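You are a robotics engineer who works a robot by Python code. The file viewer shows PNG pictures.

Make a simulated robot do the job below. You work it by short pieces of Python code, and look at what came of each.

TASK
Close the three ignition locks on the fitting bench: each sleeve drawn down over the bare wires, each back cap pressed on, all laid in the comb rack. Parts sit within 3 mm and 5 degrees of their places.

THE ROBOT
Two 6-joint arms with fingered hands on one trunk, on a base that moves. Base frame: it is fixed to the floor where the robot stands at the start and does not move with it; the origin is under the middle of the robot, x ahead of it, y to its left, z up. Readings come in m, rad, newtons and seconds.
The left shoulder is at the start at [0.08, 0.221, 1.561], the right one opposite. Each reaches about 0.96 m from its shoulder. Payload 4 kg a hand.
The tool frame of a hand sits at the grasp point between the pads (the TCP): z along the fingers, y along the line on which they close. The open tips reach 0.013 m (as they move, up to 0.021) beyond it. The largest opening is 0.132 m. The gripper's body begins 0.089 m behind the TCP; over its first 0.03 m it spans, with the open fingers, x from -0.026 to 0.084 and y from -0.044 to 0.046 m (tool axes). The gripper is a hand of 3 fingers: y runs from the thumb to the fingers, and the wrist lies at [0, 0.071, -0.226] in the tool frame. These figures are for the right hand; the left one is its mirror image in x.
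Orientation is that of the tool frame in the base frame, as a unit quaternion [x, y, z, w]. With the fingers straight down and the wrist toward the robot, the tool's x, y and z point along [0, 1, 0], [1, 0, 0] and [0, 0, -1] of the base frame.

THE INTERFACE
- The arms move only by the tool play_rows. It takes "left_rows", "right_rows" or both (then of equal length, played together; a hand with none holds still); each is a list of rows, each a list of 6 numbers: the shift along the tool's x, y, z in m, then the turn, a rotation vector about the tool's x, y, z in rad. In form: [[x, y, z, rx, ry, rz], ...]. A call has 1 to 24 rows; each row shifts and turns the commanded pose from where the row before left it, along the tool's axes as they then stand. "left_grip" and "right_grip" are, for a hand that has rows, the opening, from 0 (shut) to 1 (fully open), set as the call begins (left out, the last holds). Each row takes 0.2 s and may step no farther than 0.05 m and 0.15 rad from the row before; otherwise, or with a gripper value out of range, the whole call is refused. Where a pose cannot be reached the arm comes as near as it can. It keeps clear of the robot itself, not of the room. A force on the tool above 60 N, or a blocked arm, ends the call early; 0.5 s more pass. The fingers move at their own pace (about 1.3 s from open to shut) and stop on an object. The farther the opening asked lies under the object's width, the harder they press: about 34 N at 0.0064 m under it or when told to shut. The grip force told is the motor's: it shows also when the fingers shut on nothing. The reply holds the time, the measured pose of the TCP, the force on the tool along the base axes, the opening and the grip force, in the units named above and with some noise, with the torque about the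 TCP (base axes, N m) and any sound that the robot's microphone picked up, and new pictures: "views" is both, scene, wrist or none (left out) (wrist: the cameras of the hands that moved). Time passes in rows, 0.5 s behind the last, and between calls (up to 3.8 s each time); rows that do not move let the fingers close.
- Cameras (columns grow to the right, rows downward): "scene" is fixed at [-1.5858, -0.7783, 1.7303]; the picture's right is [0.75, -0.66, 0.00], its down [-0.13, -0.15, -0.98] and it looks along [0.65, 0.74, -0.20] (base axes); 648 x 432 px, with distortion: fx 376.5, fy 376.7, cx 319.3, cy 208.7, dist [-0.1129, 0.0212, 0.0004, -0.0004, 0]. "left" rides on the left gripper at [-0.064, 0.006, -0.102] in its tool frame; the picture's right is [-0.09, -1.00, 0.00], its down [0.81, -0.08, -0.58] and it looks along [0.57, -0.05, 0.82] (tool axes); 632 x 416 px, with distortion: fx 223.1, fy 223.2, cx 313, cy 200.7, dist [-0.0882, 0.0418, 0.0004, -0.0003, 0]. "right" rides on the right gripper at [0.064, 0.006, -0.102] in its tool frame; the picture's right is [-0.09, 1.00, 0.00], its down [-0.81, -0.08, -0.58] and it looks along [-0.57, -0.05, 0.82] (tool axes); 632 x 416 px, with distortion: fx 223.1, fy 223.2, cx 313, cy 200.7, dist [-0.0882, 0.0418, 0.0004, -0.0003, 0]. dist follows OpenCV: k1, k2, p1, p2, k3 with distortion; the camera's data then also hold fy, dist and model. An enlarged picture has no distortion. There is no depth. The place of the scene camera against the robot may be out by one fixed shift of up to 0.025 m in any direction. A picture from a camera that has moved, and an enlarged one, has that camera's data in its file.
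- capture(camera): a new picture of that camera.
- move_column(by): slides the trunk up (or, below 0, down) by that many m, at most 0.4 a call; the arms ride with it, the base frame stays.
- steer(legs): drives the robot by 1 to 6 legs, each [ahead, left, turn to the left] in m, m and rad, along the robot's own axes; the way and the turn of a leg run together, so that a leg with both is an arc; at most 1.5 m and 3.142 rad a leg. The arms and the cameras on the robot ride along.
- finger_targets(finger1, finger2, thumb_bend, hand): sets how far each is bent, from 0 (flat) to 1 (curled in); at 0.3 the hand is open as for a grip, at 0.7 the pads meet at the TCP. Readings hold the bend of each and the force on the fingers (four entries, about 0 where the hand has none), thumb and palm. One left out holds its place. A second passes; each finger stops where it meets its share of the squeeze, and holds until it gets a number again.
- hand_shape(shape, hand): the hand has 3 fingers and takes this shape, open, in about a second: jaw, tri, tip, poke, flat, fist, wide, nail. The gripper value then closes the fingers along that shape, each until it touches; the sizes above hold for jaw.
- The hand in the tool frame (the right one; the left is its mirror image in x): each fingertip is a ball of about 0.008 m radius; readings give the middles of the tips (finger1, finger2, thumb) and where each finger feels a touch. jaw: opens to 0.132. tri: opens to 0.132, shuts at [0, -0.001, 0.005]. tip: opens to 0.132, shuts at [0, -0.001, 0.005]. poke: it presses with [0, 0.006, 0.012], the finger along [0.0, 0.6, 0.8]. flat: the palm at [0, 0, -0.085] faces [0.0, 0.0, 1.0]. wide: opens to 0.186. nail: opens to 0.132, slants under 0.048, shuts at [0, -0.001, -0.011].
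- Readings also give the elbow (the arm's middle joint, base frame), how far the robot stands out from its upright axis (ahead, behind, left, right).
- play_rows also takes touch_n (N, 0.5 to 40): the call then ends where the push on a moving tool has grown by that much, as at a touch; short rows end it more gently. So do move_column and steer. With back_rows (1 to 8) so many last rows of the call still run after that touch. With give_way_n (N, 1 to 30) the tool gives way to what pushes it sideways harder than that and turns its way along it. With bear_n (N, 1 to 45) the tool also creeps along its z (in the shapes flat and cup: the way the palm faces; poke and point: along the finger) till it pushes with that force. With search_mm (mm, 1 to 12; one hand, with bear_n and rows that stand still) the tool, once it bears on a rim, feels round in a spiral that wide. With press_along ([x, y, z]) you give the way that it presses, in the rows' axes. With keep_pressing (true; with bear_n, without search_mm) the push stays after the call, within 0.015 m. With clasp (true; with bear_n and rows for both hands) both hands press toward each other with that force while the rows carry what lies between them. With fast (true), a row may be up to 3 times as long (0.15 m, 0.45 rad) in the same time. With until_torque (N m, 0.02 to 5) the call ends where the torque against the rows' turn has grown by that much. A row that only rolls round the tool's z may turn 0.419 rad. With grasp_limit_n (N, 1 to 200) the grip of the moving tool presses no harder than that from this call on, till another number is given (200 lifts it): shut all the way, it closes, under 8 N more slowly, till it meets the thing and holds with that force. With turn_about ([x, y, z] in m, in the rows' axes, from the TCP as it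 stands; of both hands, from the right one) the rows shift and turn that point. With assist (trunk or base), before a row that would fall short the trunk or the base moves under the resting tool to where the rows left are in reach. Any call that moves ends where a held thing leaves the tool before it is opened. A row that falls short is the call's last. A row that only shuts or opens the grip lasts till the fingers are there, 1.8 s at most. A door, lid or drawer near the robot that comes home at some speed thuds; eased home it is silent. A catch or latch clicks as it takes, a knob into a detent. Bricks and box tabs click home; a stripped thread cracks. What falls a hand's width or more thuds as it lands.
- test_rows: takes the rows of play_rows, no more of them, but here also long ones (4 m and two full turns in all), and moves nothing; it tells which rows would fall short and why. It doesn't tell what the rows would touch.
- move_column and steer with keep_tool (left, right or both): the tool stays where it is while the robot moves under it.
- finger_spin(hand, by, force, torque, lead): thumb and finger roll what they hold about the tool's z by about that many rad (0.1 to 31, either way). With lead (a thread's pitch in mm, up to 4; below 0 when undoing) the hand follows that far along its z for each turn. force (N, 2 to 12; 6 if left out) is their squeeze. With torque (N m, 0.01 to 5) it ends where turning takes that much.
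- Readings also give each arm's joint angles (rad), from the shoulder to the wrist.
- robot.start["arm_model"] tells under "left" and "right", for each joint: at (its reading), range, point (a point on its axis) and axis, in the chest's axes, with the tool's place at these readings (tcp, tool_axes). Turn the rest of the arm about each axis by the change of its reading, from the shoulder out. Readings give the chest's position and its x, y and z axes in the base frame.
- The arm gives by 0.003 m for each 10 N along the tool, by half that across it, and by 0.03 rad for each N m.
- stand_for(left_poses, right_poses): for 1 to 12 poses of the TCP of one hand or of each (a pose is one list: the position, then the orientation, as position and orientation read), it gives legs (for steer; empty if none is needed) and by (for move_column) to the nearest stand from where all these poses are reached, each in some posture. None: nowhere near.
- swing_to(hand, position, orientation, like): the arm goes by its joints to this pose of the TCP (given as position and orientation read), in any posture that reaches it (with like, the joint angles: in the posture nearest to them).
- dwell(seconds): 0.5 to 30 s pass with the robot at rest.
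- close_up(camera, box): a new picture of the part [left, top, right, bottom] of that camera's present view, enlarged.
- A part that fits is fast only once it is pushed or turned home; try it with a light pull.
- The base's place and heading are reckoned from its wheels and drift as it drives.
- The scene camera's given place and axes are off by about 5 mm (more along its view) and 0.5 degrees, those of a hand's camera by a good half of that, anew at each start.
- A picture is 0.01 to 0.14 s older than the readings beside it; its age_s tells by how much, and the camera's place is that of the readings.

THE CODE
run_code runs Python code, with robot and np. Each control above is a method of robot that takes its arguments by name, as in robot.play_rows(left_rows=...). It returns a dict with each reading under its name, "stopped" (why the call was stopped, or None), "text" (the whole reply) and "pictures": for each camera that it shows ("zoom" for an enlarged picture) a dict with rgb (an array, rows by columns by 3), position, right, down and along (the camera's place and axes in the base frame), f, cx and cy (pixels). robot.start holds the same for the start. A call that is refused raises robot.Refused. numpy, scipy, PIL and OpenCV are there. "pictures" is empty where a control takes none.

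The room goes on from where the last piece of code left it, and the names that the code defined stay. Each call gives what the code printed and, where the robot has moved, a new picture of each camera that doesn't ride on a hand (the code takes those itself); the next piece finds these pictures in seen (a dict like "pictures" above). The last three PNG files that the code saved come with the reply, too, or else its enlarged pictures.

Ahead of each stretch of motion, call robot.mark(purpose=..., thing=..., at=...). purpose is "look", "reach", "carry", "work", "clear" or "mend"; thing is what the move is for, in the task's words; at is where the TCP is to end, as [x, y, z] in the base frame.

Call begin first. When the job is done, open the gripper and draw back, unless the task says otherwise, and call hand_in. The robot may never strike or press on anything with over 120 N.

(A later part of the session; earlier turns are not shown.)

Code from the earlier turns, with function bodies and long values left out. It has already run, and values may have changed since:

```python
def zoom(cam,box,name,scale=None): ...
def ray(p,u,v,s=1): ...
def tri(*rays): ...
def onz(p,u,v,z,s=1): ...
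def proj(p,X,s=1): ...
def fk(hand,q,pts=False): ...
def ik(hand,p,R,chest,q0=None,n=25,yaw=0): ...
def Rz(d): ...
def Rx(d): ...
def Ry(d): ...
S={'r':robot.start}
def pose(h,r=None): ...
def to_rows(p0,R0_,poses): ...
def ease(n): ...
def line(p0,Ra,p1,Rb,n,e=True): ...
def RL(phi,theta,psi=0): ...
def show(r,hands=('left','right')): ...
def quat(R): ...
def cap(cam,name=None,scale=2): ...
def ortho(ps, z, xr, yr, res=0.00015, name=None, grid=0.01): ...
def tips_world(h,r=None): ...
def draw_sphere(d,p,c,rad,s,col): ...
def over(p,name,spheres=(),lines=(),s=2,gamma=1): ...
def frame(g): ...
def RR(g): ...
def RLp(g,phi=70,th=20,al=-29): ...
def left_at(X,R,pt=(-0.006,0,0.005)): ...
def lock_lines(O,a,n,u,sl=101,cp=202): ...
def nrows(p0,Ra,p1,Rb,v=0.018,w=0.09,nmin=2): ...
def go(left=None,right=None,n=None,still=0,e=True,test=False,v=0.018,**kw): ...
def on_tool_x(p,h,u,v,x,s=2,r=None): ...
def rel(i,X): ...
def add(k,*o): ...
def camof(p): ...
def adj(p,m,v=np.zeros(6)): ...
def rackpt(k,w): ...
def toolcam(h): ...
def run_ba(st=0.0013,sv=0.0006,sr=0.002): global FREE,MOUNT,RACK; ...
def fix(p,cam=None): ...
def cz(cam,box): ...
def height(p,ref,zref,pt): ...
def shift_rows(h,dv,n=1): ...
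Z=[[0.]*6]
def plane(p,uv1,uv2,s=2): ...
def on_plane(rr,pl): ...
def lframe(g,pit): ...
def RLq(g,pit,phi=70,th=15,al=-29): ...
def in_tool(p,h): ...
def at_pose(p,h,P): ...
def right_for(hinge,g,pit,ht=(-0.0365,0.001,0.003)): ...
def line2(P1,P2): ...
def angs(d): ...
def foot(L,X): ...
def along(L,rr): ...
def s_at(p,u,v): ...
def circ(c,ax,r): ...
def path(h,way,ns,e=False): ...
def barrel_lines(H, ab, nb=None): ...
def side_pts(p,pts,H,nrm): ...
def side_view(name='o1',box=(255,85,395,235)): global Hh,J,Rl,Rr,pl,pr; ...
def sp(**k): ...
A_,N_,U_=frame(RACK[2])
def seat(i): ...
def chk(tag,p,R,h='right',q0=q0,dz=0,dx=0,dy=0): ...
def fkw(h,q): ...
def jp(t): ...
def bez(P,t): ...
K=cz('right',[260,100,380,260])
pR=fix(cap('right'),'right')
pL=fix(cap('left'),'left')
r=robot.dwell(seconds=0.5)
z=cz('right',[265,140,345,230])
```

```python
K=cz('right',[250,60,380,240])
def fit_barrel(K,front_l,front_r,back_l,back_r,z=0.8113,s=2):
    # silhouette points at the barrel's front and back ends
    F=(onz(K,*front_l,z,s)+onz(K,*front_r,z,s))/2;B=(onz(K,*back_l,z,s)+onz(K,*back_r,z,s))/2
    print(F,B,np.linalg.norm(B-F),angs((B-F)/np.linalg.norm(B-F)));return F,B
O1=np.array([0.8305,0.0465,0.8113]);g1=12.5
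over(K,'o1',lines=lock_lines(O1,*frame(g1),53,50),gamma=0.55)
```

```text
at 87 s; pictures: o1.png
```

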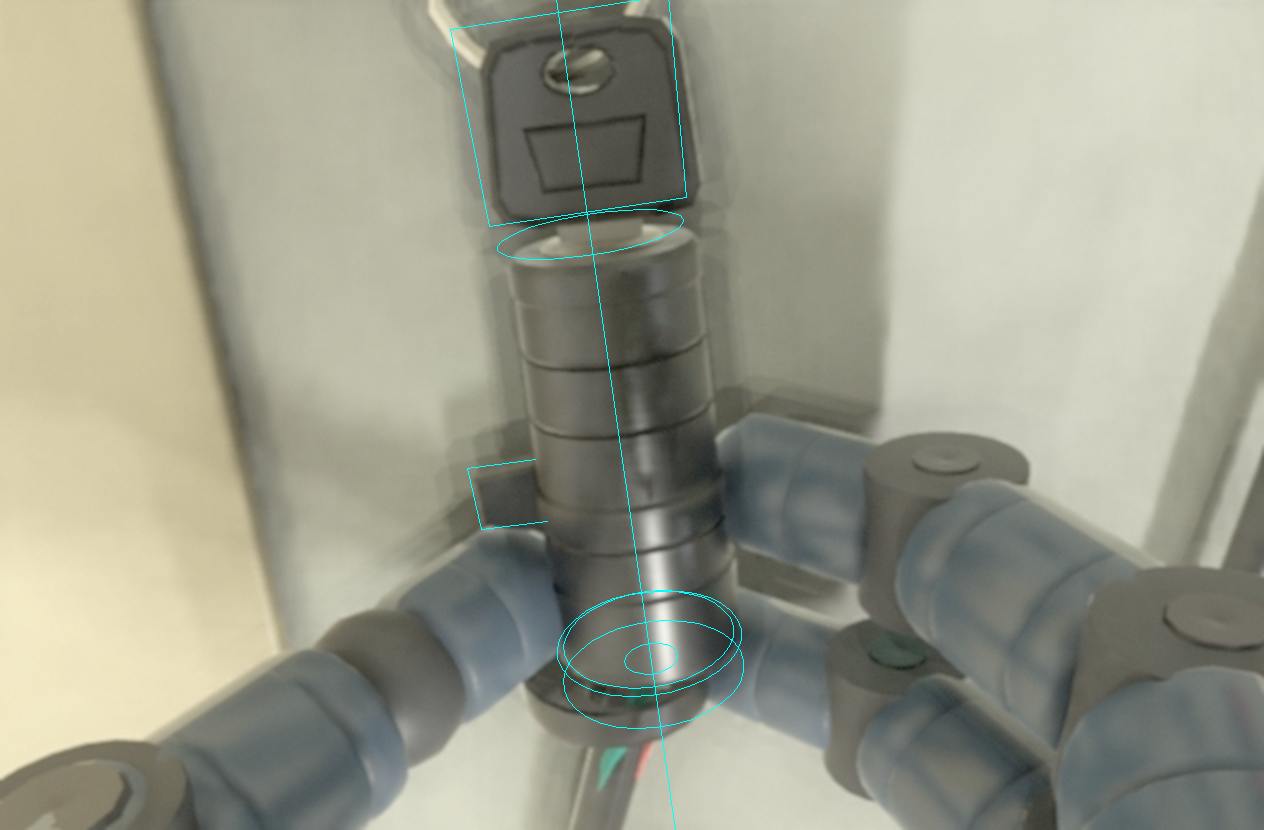

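```python
O1=np.array([0.8292,0.0475,0.8113]);g1=11.0;a1,n1,u1=frame(g1)
PP=np.array([0.006,0.0,0.0042]);DY=-19.7
Rg=RR(g1+DY);pg=O1+a1*0.0413-Rg@PP;print(pg)
pr,Rr=pose('right')
robot.mark(purpose="mend",thing="far lock (grip clear of the cap)",at=[float(x) for x in pg])
r=robot.play_rows(right_rows=Z*2+to_rows(pr,Rr,line(pr,Rr,pg,Rg,5))+Z,right_grip=0.27);show(r,['right'])
K=cz('right',[230,60,400,260])
over(K,'o1',lines=lock_lines(O1,*frame(g1),53,50),gamma=0.55)
print([((t-O1)@np.array(frame(g1)).T*1e3).round(1) for t in tips_world('right')])
```

```text
[0.8222 0.094  0.8155]
t 89.6 stopped: None
  right [0.8212 0.0961 0.8148] F [-0.8, -0.5, 0.1] T [-0.01, -0.02, 0.01] gap 0.0357 grip 0.0 q [-0.595, 0.394, 0.0, 1.524, -0.459, -1.382, -2.431]
  | right joints allow a turn about the tool's z of: [1.222, -0.524]
[array([ 47. , -27.2,  -1.6]), array([ 68.9, -18.7,  -1.3]), array([39.7, 26.7, -0.5])]
at 90 s; pictures: scene, o1.png
```

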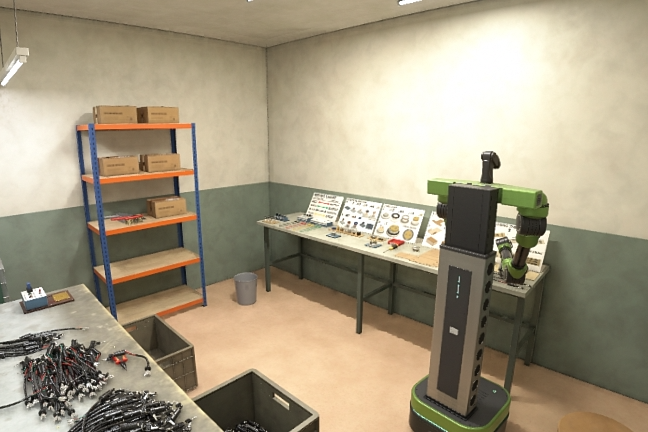

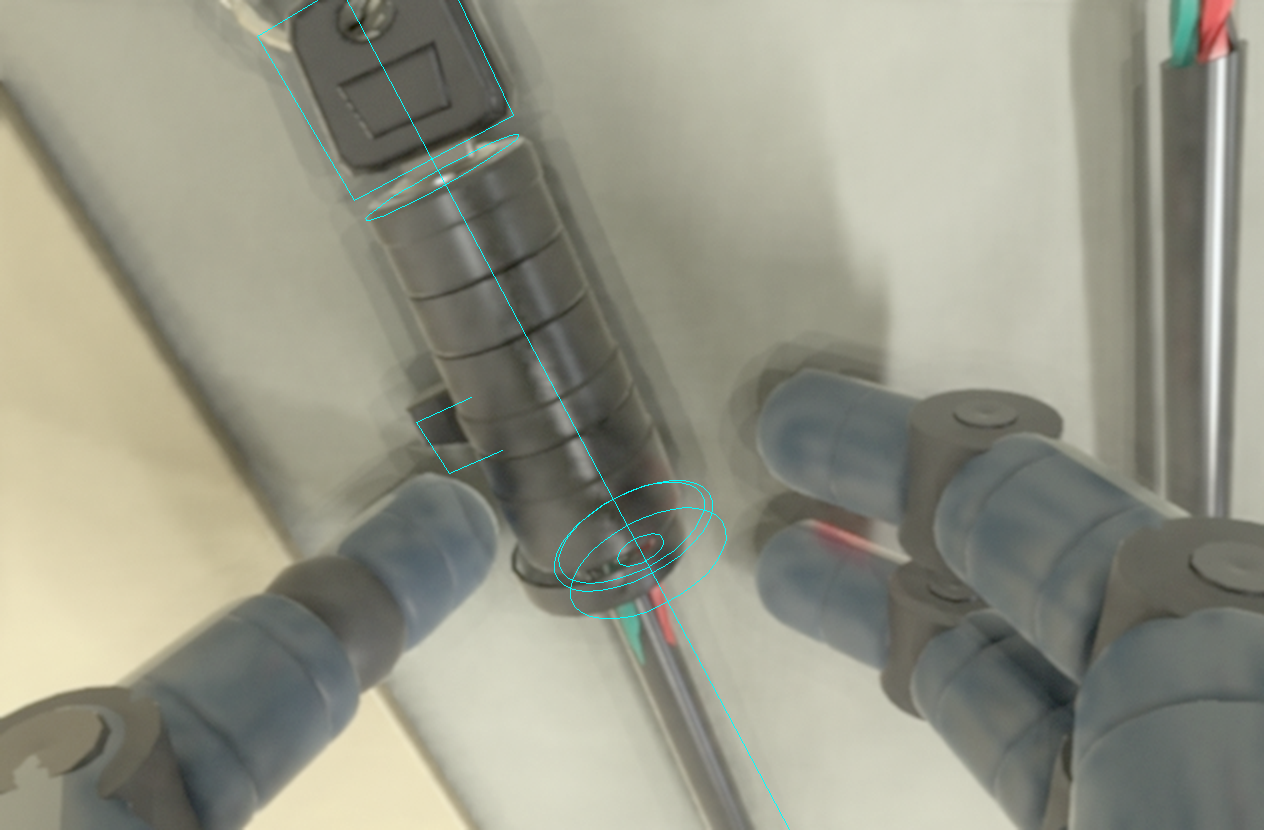

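```python
O1=np.array([0.8282,0.0470,0.8113]);g1=4.6
over(K,'o1',lines=lock_lines(O1,*frame(g1),53,50),gamma=0.55)
```

```text
at 90 s; pictures: o1.png
```

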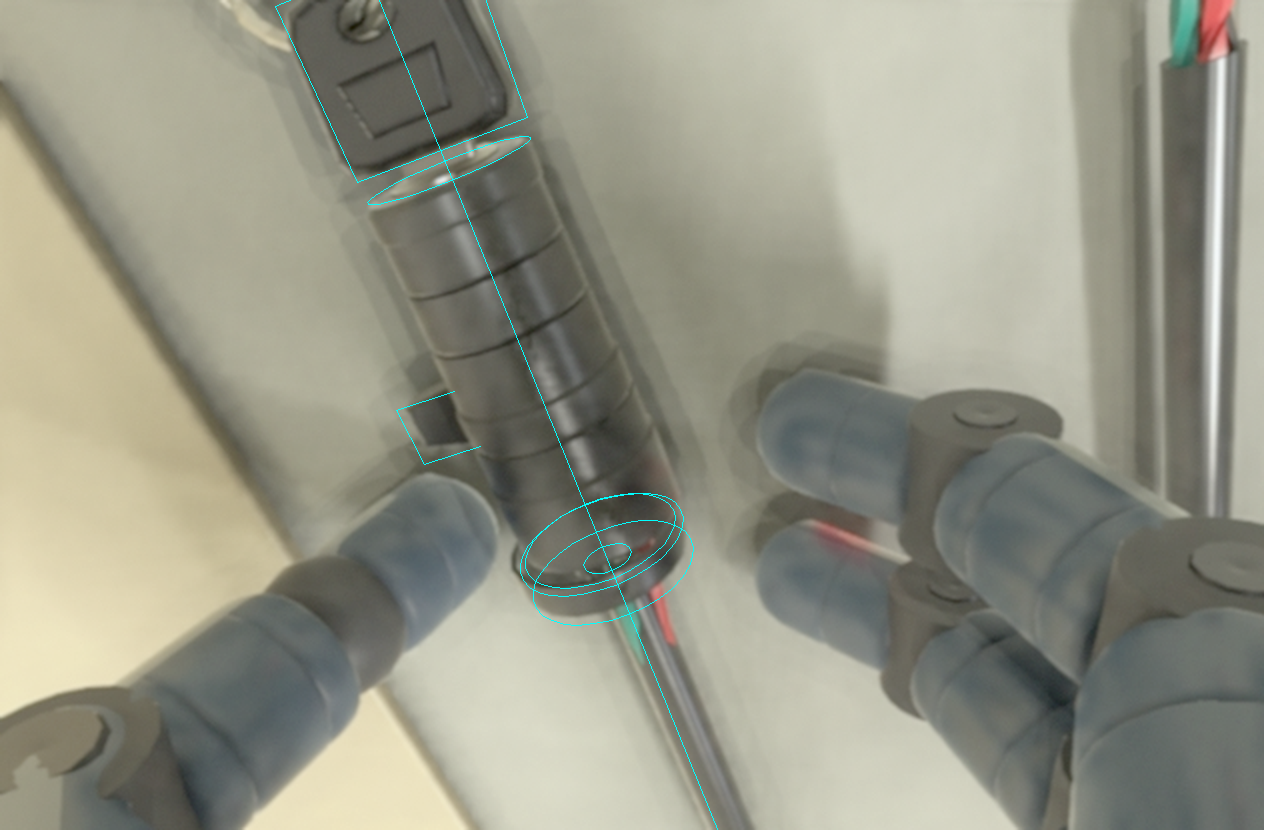

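```python
O1=np.array([0.8283,0.0465,0.8113]);g1=5.0;a1,n1,u1=frame(g1)
Rg=RR(g1+DY);pg=O1+a1*0.0402-Rg@PP+U_*0.0003;print(pg)
pr,Rr=pose('right')
robot.mark(purpose="mend",thing="far lock (grip clear of the cap)",at=[float(x) for x in pg])
r=robot.play_rows(right_rows=to_rows(pr,Rr,line(pr,Rr,pg,Rg,3))+Z);show(r,['right'])
T=np.array([((t-O1)@np.array(frame(g1)).T*1e3).round(1) for t in tips_world('right')]);print(T)
K=cz('right',[230,60,400,260])
over(K,'o1',lines=lock_lines(O1,*frame(g1),53,50),gamma=0.55)
```

```text
[0.8263 0.0924 0.8158]
t 90.6 stopped: None
  right [0.8267 0.091  0.8161] F [-0.2, 0.6, 0.1] T [0.02, 0.03, 0.01] gap 0.0357 grip 0.0 q [-0.593, 0.417, 0.0, 1.494, -0.508, -1.424, -2.34]
  | right joints allow a turn about the tool's z of: [1.047, -0.524]
[[ 42.3 -26.3  -0.2]
 [ 64.2 -17.8   0. ]
 [ 34.9  27.5   0.7]]
at 91 s; pictures: scene, o1.png
```

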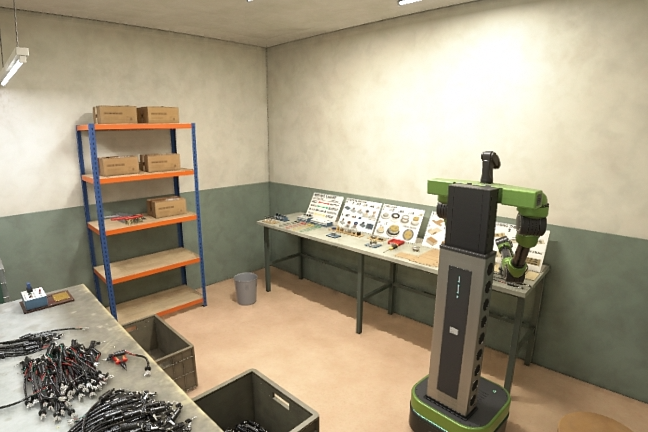

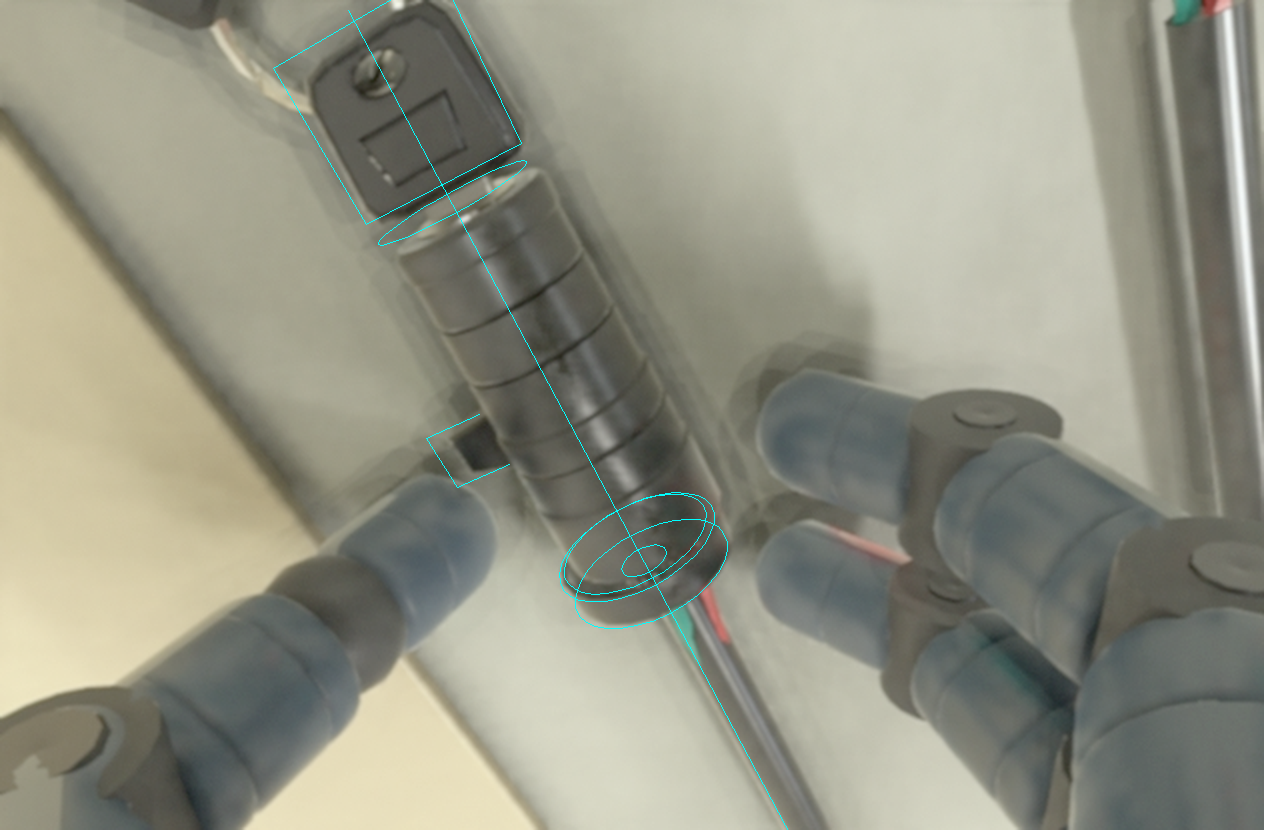

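```python
K=cz('right',[240,60,370,220])
O1b=O1-N_*0.0018
over(K,'o1',lines=lock_lines(O1b,*frame(g1),53,50),gamma=0.5)
pL=fix(cap('left'),'left');print(proj(pL,np.array([O1,O1+A_*0.05])))
```

```text
[[195.7949 230.5197]
 [198.1366 206.7292]]
at 91 s; pictures: o1.png
```

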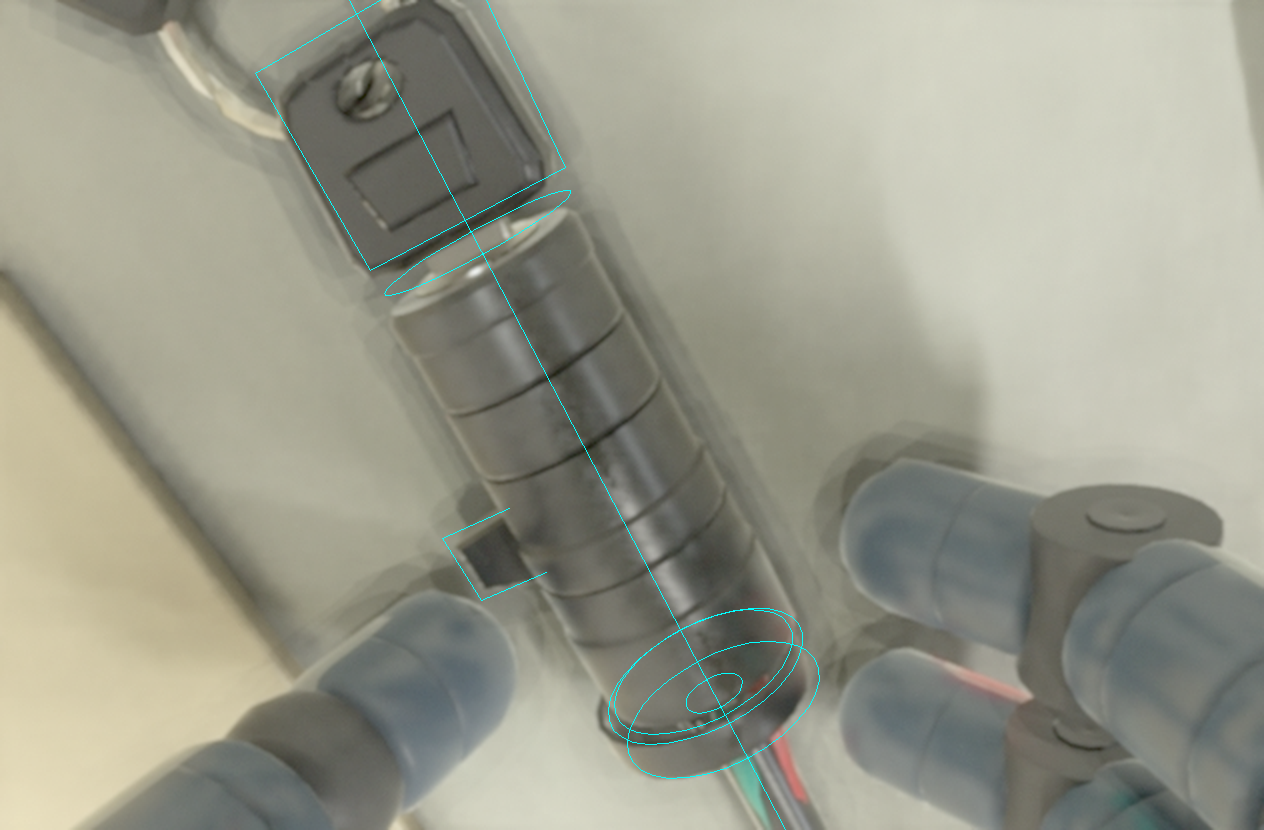

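```python
pr,Rr=pose('right');K2=at_pose(K,'right',(pr,Rr))
F,B=fit_barrel(K2,(390,312),(568,208),(600,690),(800,625))
g1=5.0;O1=np.array([F[0],F[1],0.8113])
over(K2,'o1',lines=lock_lines(O1,*frame(g1),53,50),spheres=[(t,0.0078) for t in tips_world('right')],gamma=0.5)
T=np.array([((t-O1)@np.array(frame(g1)).T*1e3).round(1) for t in tips_world('right')]);print(T)
```

```text
[0.8296 0.0474 0.8113] [0.8244 0.0941 0.8113] 0.04700384585510146 (6.34, 0.0)
[[ 41.6 -27.7  -0.2]
 [ 63.5 -19.2   0. ]
 [ 34.2  26.2   0.7]]
at 91 s; pictures: o1.png
```

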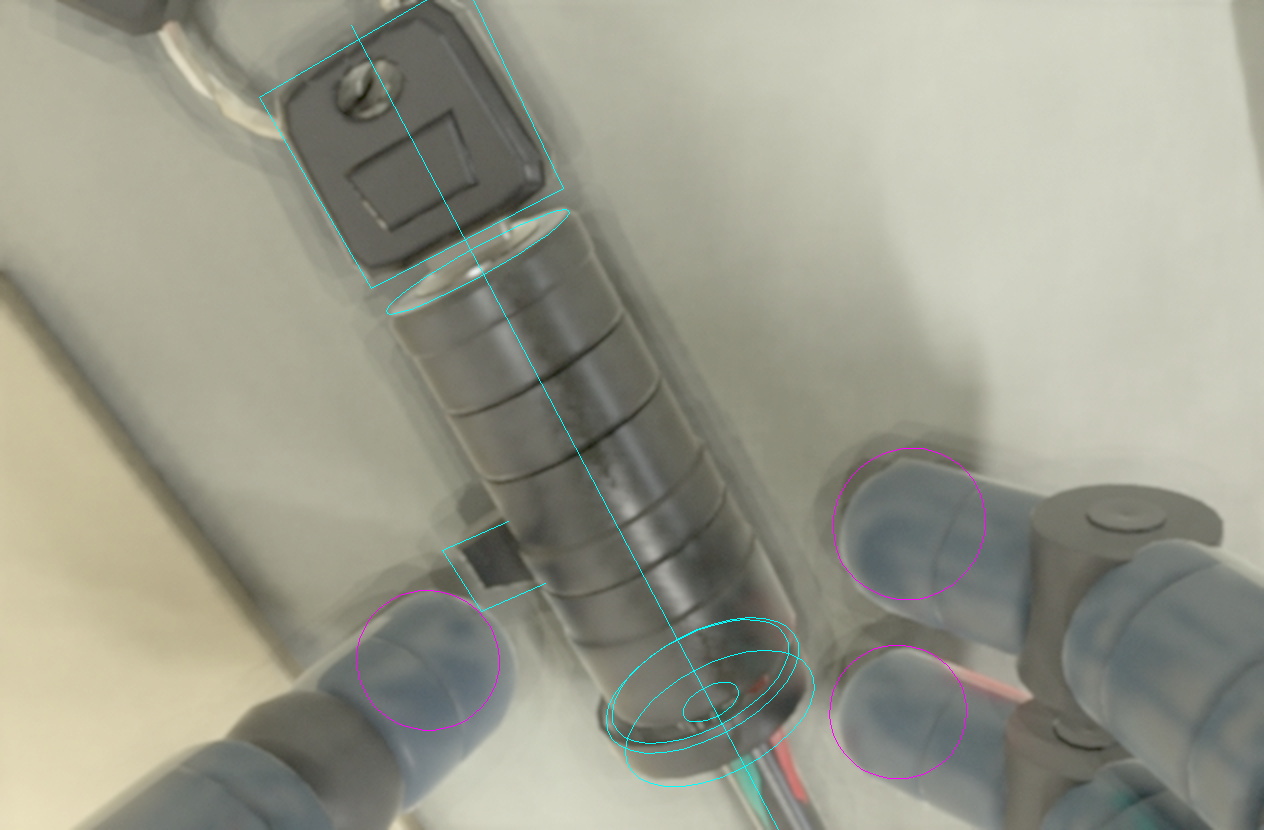

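```python
r=robot.finger_targets(finger1=0.72,thumb_bend=0.72,hand='right');show(r,['right']);print(r['right_bend'],r['right_finger forces'],r['right_fingertips'])
```

```text
t 91.9 stopped: None
  right [0.8261 0.0909 0.8184] F [-2.6, 0.5, 4.7] T [-0.01, 0.18, -0.03] gap 0.0192 grip 11.6 q [-0.592, 0.421, 0.0, 1.494, -0.508, -1.429, -2.342]
  | left_mean force: [-0.18, 0.03, 0.0] | right_mean force: [0.8, -0.08, 2.56] | right_touch: [[0.0106, 0.0258, 0.0113], [-0.0142, 0.0224, 0.0074], [0.0019, 0.0034, 0.003]]
[0.56, 0.57, 0.76] [14.0, 0.6, 0.0, 0.0, 9.9, 0.0] [[0.0125, 0.0288, 0.0102], [-0.0131, 0.0302, 0.0057], [0.0001, -0.0021, -0.0006]]
at 92 s; pictures: scene
```

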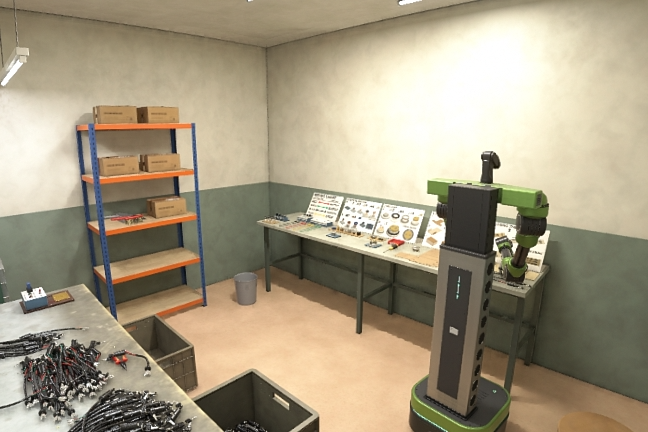

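```python
pr,Rr=pose('right');K2=at_pose(cz('right',[240,60,370,220]),'right',(pr,Rr))
over(K2,'o1',lines=lock_lines(O1,*frame(g1),53,50),gamma=0.5)
pR=fix(cap('right'),'right');over(pR,'r')
```

```text
at 92 s; pictures: o1.png, r.png
```

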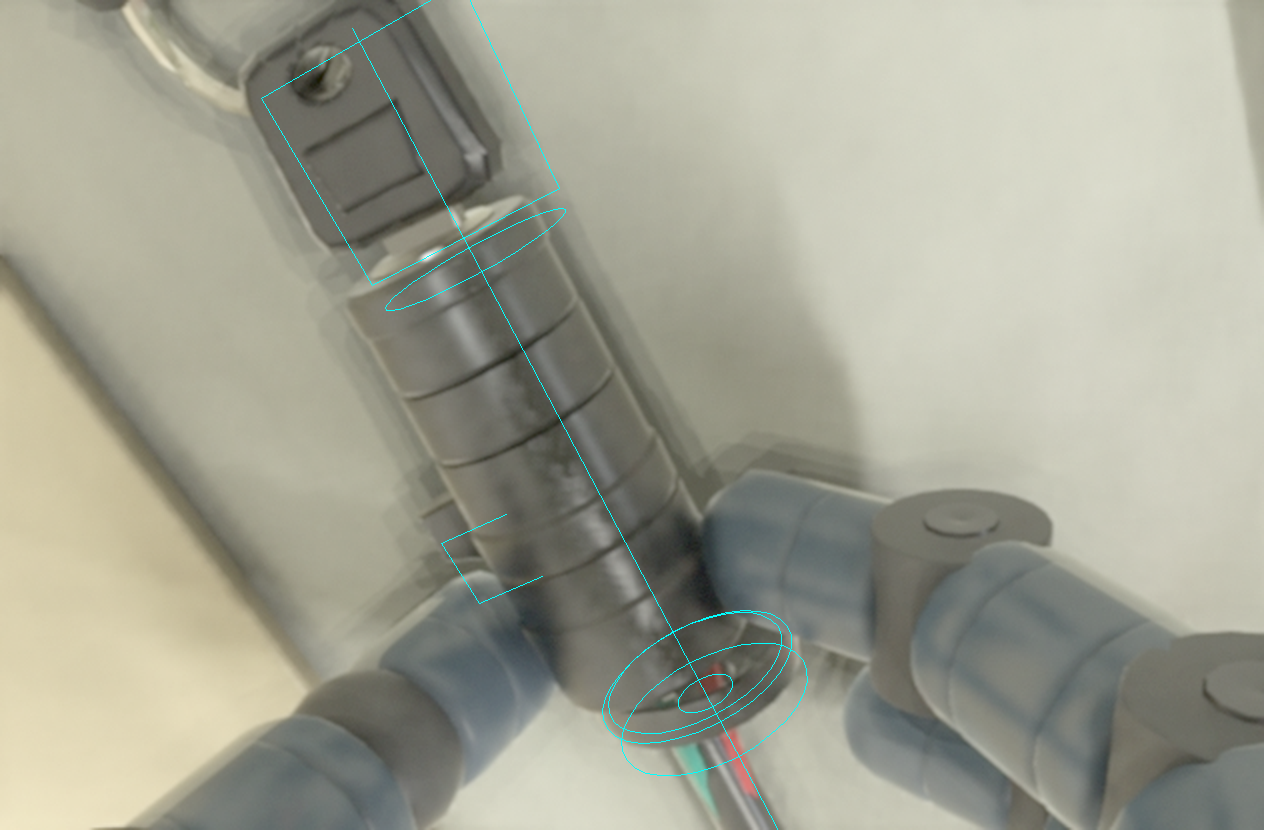

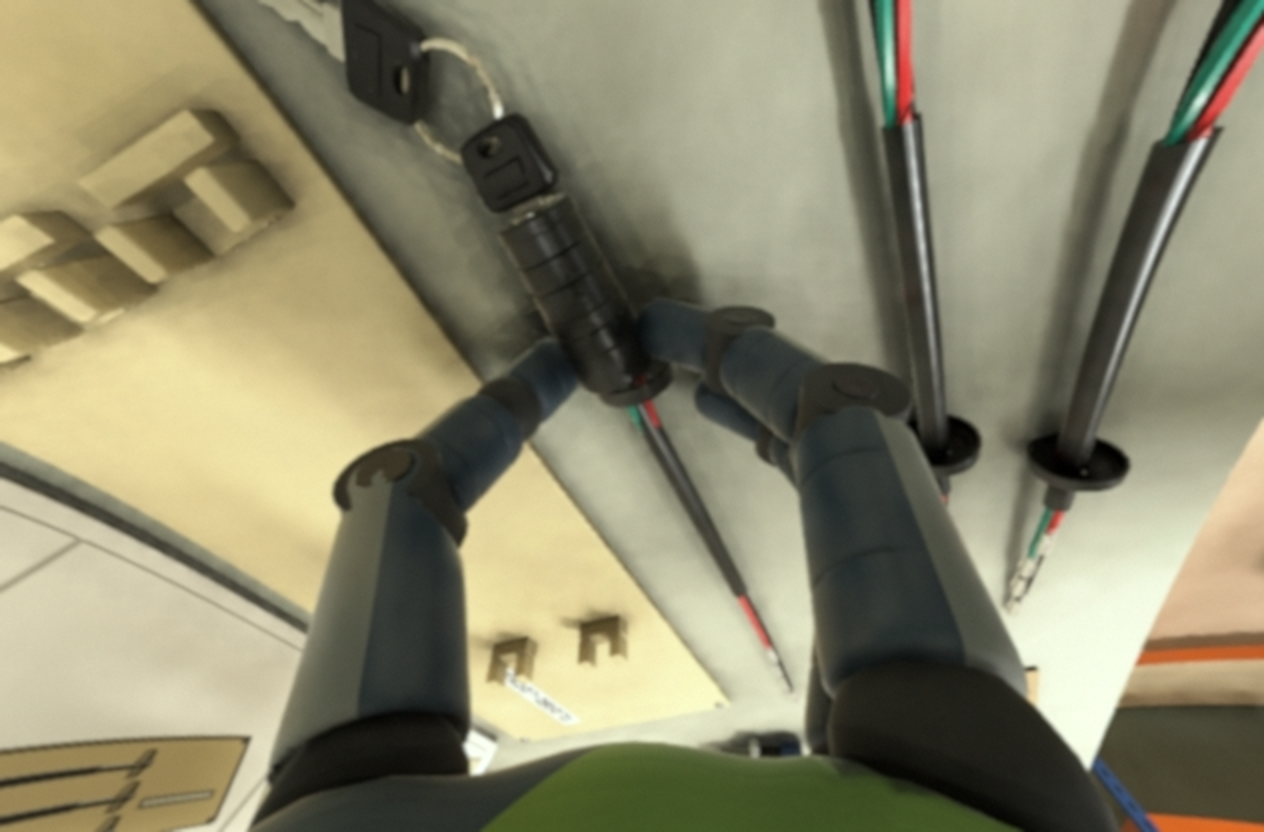

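```python
r=robot.dwell(seconds=0.5);show(r,['right']);print(r['right_bend'],r['right_finger forces'],r['right_fingertips'])
pr,Rr=pose('right');K2=at_pose(cz('right',[240,60,370,220]),'right',(pr,Rr))
over(K2,'o1',spheres=[(t,0.0078) for t in tips_world('right')],gamma=0.5)
K3=cz('right',[130,0,300,120]);over(K3,'o2',gamma=0.5)
```

```text
t 92.9 stopped: None
  right [0.827  0.0912 0.8178] F [2.4, -0.1, 4.4] T [-0.03, -0.03, -0.02] gap 0.0195 grip 7.2 q [-0.593, 0.419, 0.0, 1.494, -0.511, -1.424, -2.34]
  | left_mean force: [0.27, -0.02, -0.23] | right_mean force: [1.82, -0.24, 4.39] | right_touch: [[0.0103, 0.007, 0.0072], -, [0.0018, -0.0137, 0.0071]]
[0.67, 0.59, 0.68] [6.8, 0.0, 0.1, 0.1, 7.6, 0.1] [[0.0117, 0.0128, 0.0061], [-0.0118, 0.026, 0.0061], [-0.0001, -0.0203, 0.0086]]
at 93 s; pictures: scene, o1.png, o2.png
```

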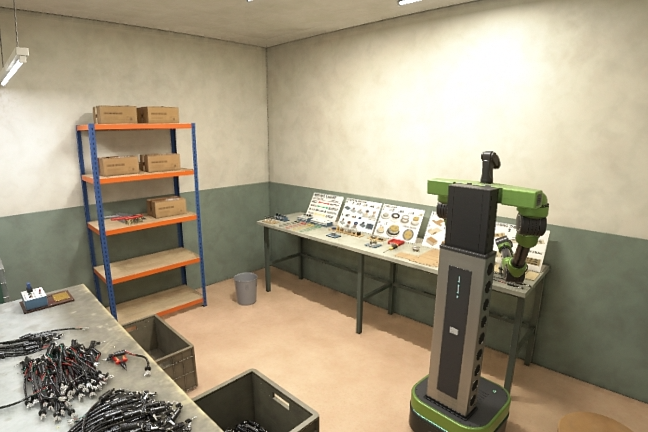

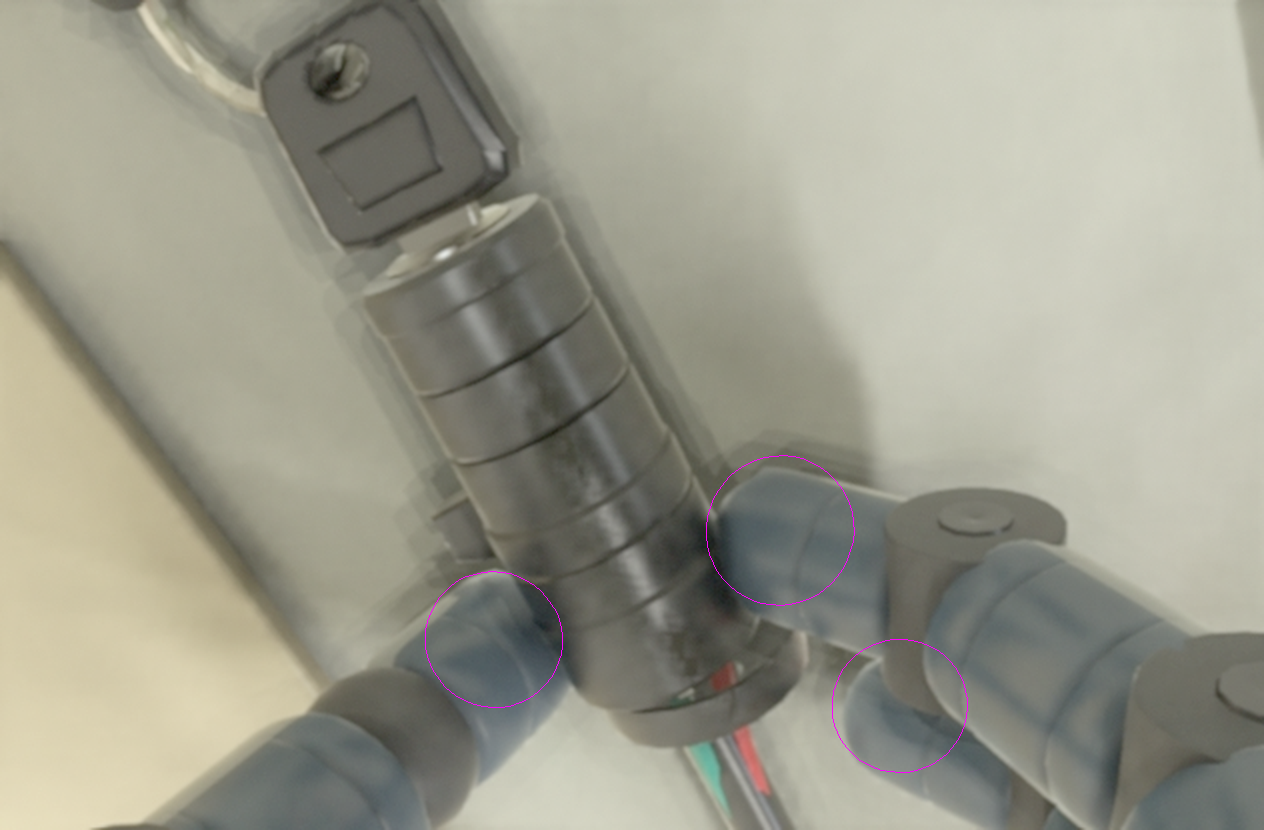

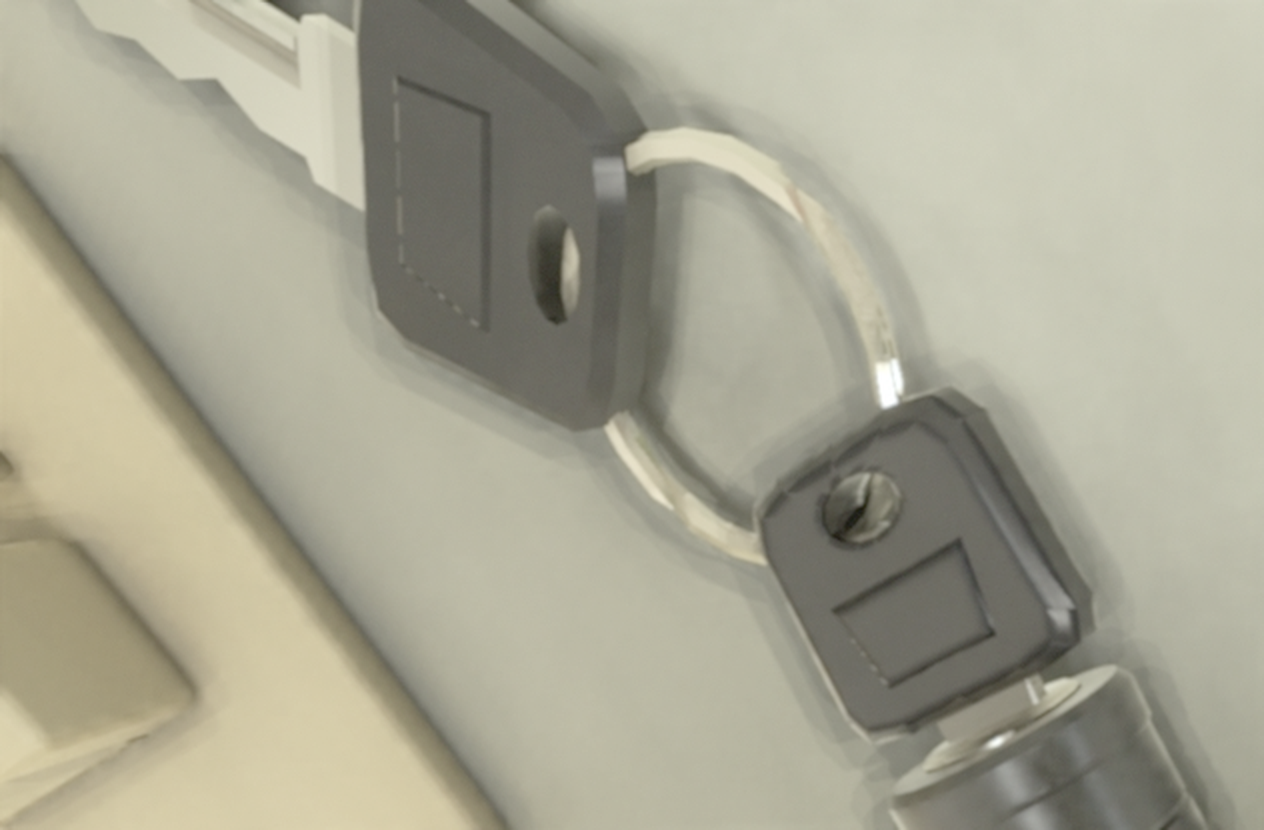

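```python
F,B=fit_barrel(K2,(364,295),(538,195),(566,685),(757,603))
pR=at_pose(fix(cap('right'),'right'),'right',(pr,Rr))
print(onz(pR,742,597,0.806,2),onz(pR,790,688,0.803,2))
g1=5.2;O1=np.array([F[0],F[1],0.8113])
over(K2,'o1',lines=lock_lines(O1,*frame(g1),53,50),gamma=0.5)
def hold(O,g):   # lock frame (x=n, y=a, z=u) in the tool frame
    pr,Rr=pose('right');return Rr.T@(np.array(O)-pr),Rr.T@Rz(g)
def hand_for(O,Rk,HL):
    R=Rk@HL[1].T;return np.array(O)-R@HL[0],R
HL=hold(O1,g1);print(HL[0])
def lock_now(HL):
    pr,Rr=pose('right');return pr+Rr@HL[0],Rr@HL[1]
W0=hand_for(O1+U_*0.05+N_*0.004,Rz(4.4)@Rx(9),HL)
W1=hand_for(seat(2)-A_*0.012+U_*0.05,Rz(4.4)@Rx(12),HL)
chk('W0',*W0,q0=S['r']['right_joint angles']);chk('W1',*W1,q0=S['r']['right_joint angles'])
```

```text
[0.8319 0.0457 0.8113] [0.8286 0.0921 0.8113] 0.046483680103243795 (4.11, 0.0)
[0.8197 0.2306 0.806 ] [0.8116 0.3505 0.803 ]
[ 0.0427 -0.0165  0.0064]
W0 [0.832 0.09  0.875] err 0.0000 [-0.52  0.44  0.    1.62 -0.36 -1.5  -2.37] elbow [ 0.49 -0.09  0.97]
W1 [1.004 0.048 0.882] err 0.0000 [-0.32  0.86  0.    0.9  -0.22 -1.15 -2.45] elbow [ 0.61 -0.09  1.08]
at 93 s; pictures: o1.png
```

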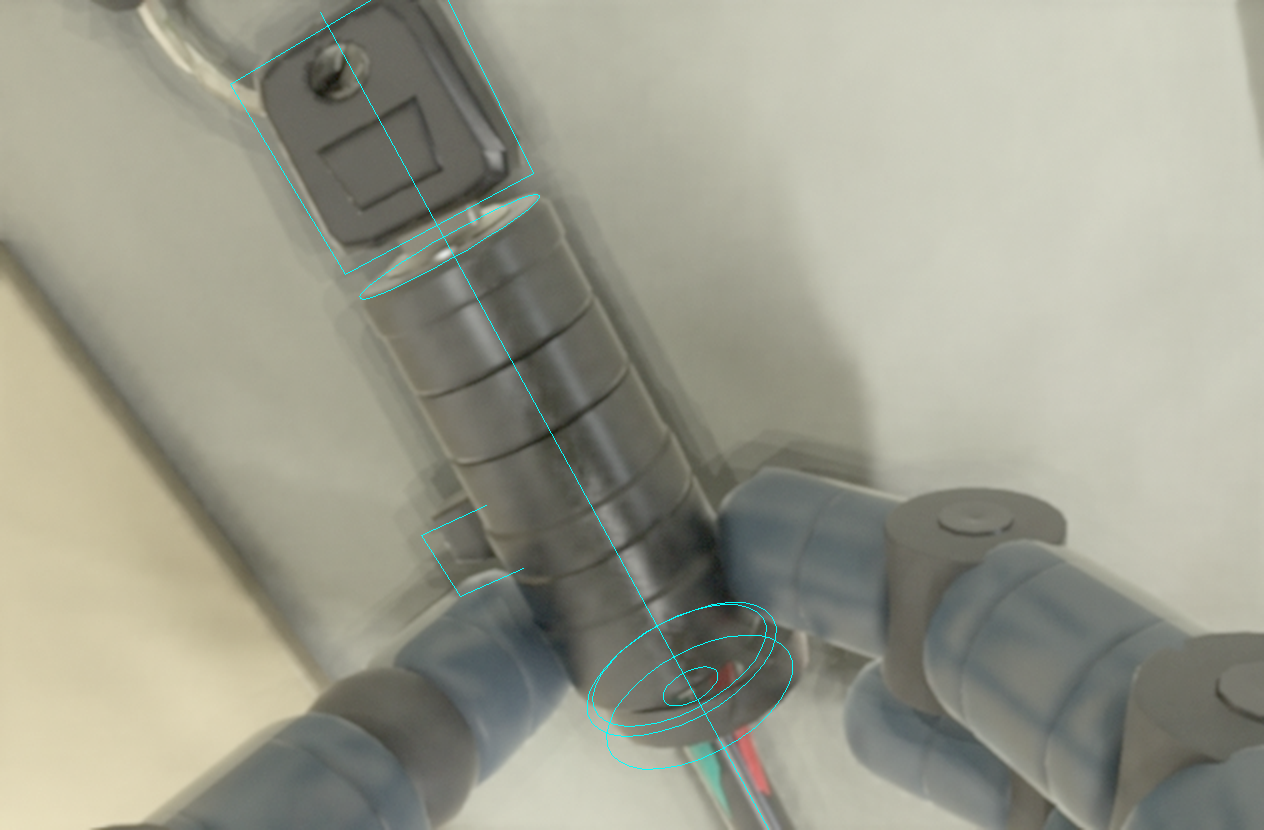

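```python
g1=4.0;HL=hold(O1,g1)
W0=hand_for(O1+U_*0.055+N_*0.006-A_*0.004,Rz(4.4)@Rx(10),HL)
robot.mark(purpose="carry",thing="far lock",at=[float(x) for x in hand_for(seat(2),Rz(4.4),HL)[0]])
r=go(right=W0,n=8,still=1);print(r['right_bend'],r['right_finger forces'],r['right_fingertips'])
pr,Rr=pose('right');O,Rk=lock_now(HL)
pR=at_pose(fix(cap('right'),'right'),'right',(pr,Rr));pL=fix(cap('left'),'left')
over(pR,'r',lines=lock_lines(O,Rk[:,1],Rk[:,0],Rk[:,2],53,48));over(pL,'l',lines=lock_lines(O,Rk[:,1],Rk[:,0],Rk[:,2],53,48))
K2=at_pose(cz('right',[240,60,370,220]),'right',(pr,Rr));over(K2,'o1',lines=lock_lines(O,Rk[:,1],Rk[:,0],Rk[:,2],53,48),gamma=0.5)
```

```text
t 94.9 stopped: None
  left [0.9199 0.2797 0.9615] F [-0.3, -0.9, 0.2] T [0.02, -0.01, 0.0] gap 0.0525 grip 0.1 q [-0.007, 0.583, 0.0, 1.672, -0.227, -1.583, -2.864]
  right [0.833  0.086  0.8788] F [-0.1, 0.1, -1.4] T [-0.05, 0.0, 0.0] gap 0.0198 grip 6.2 q [-0.511, 0.429, 0.0, 1.669, -0.328, -1.513, -2.398]
  | right_touch: [[0.0101, 0.0076, 0.0067], -, [0.002, -0.0146, 0.0076]] | right joints allow a turn about the tool's z of: [0.873, -0.524]
[0.67, 0.59, 0.68] [6.4, 0.0, 0.0, 0.1, 6.5, 0.0] [[0.0117, 0.0128, 0.0061], [-0.0118, 0.026, 0.0061], [-0.0001, -0.0203, 0.0086]]
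at 95 s; pictures: scene, r.png, l.png, o1.png
```

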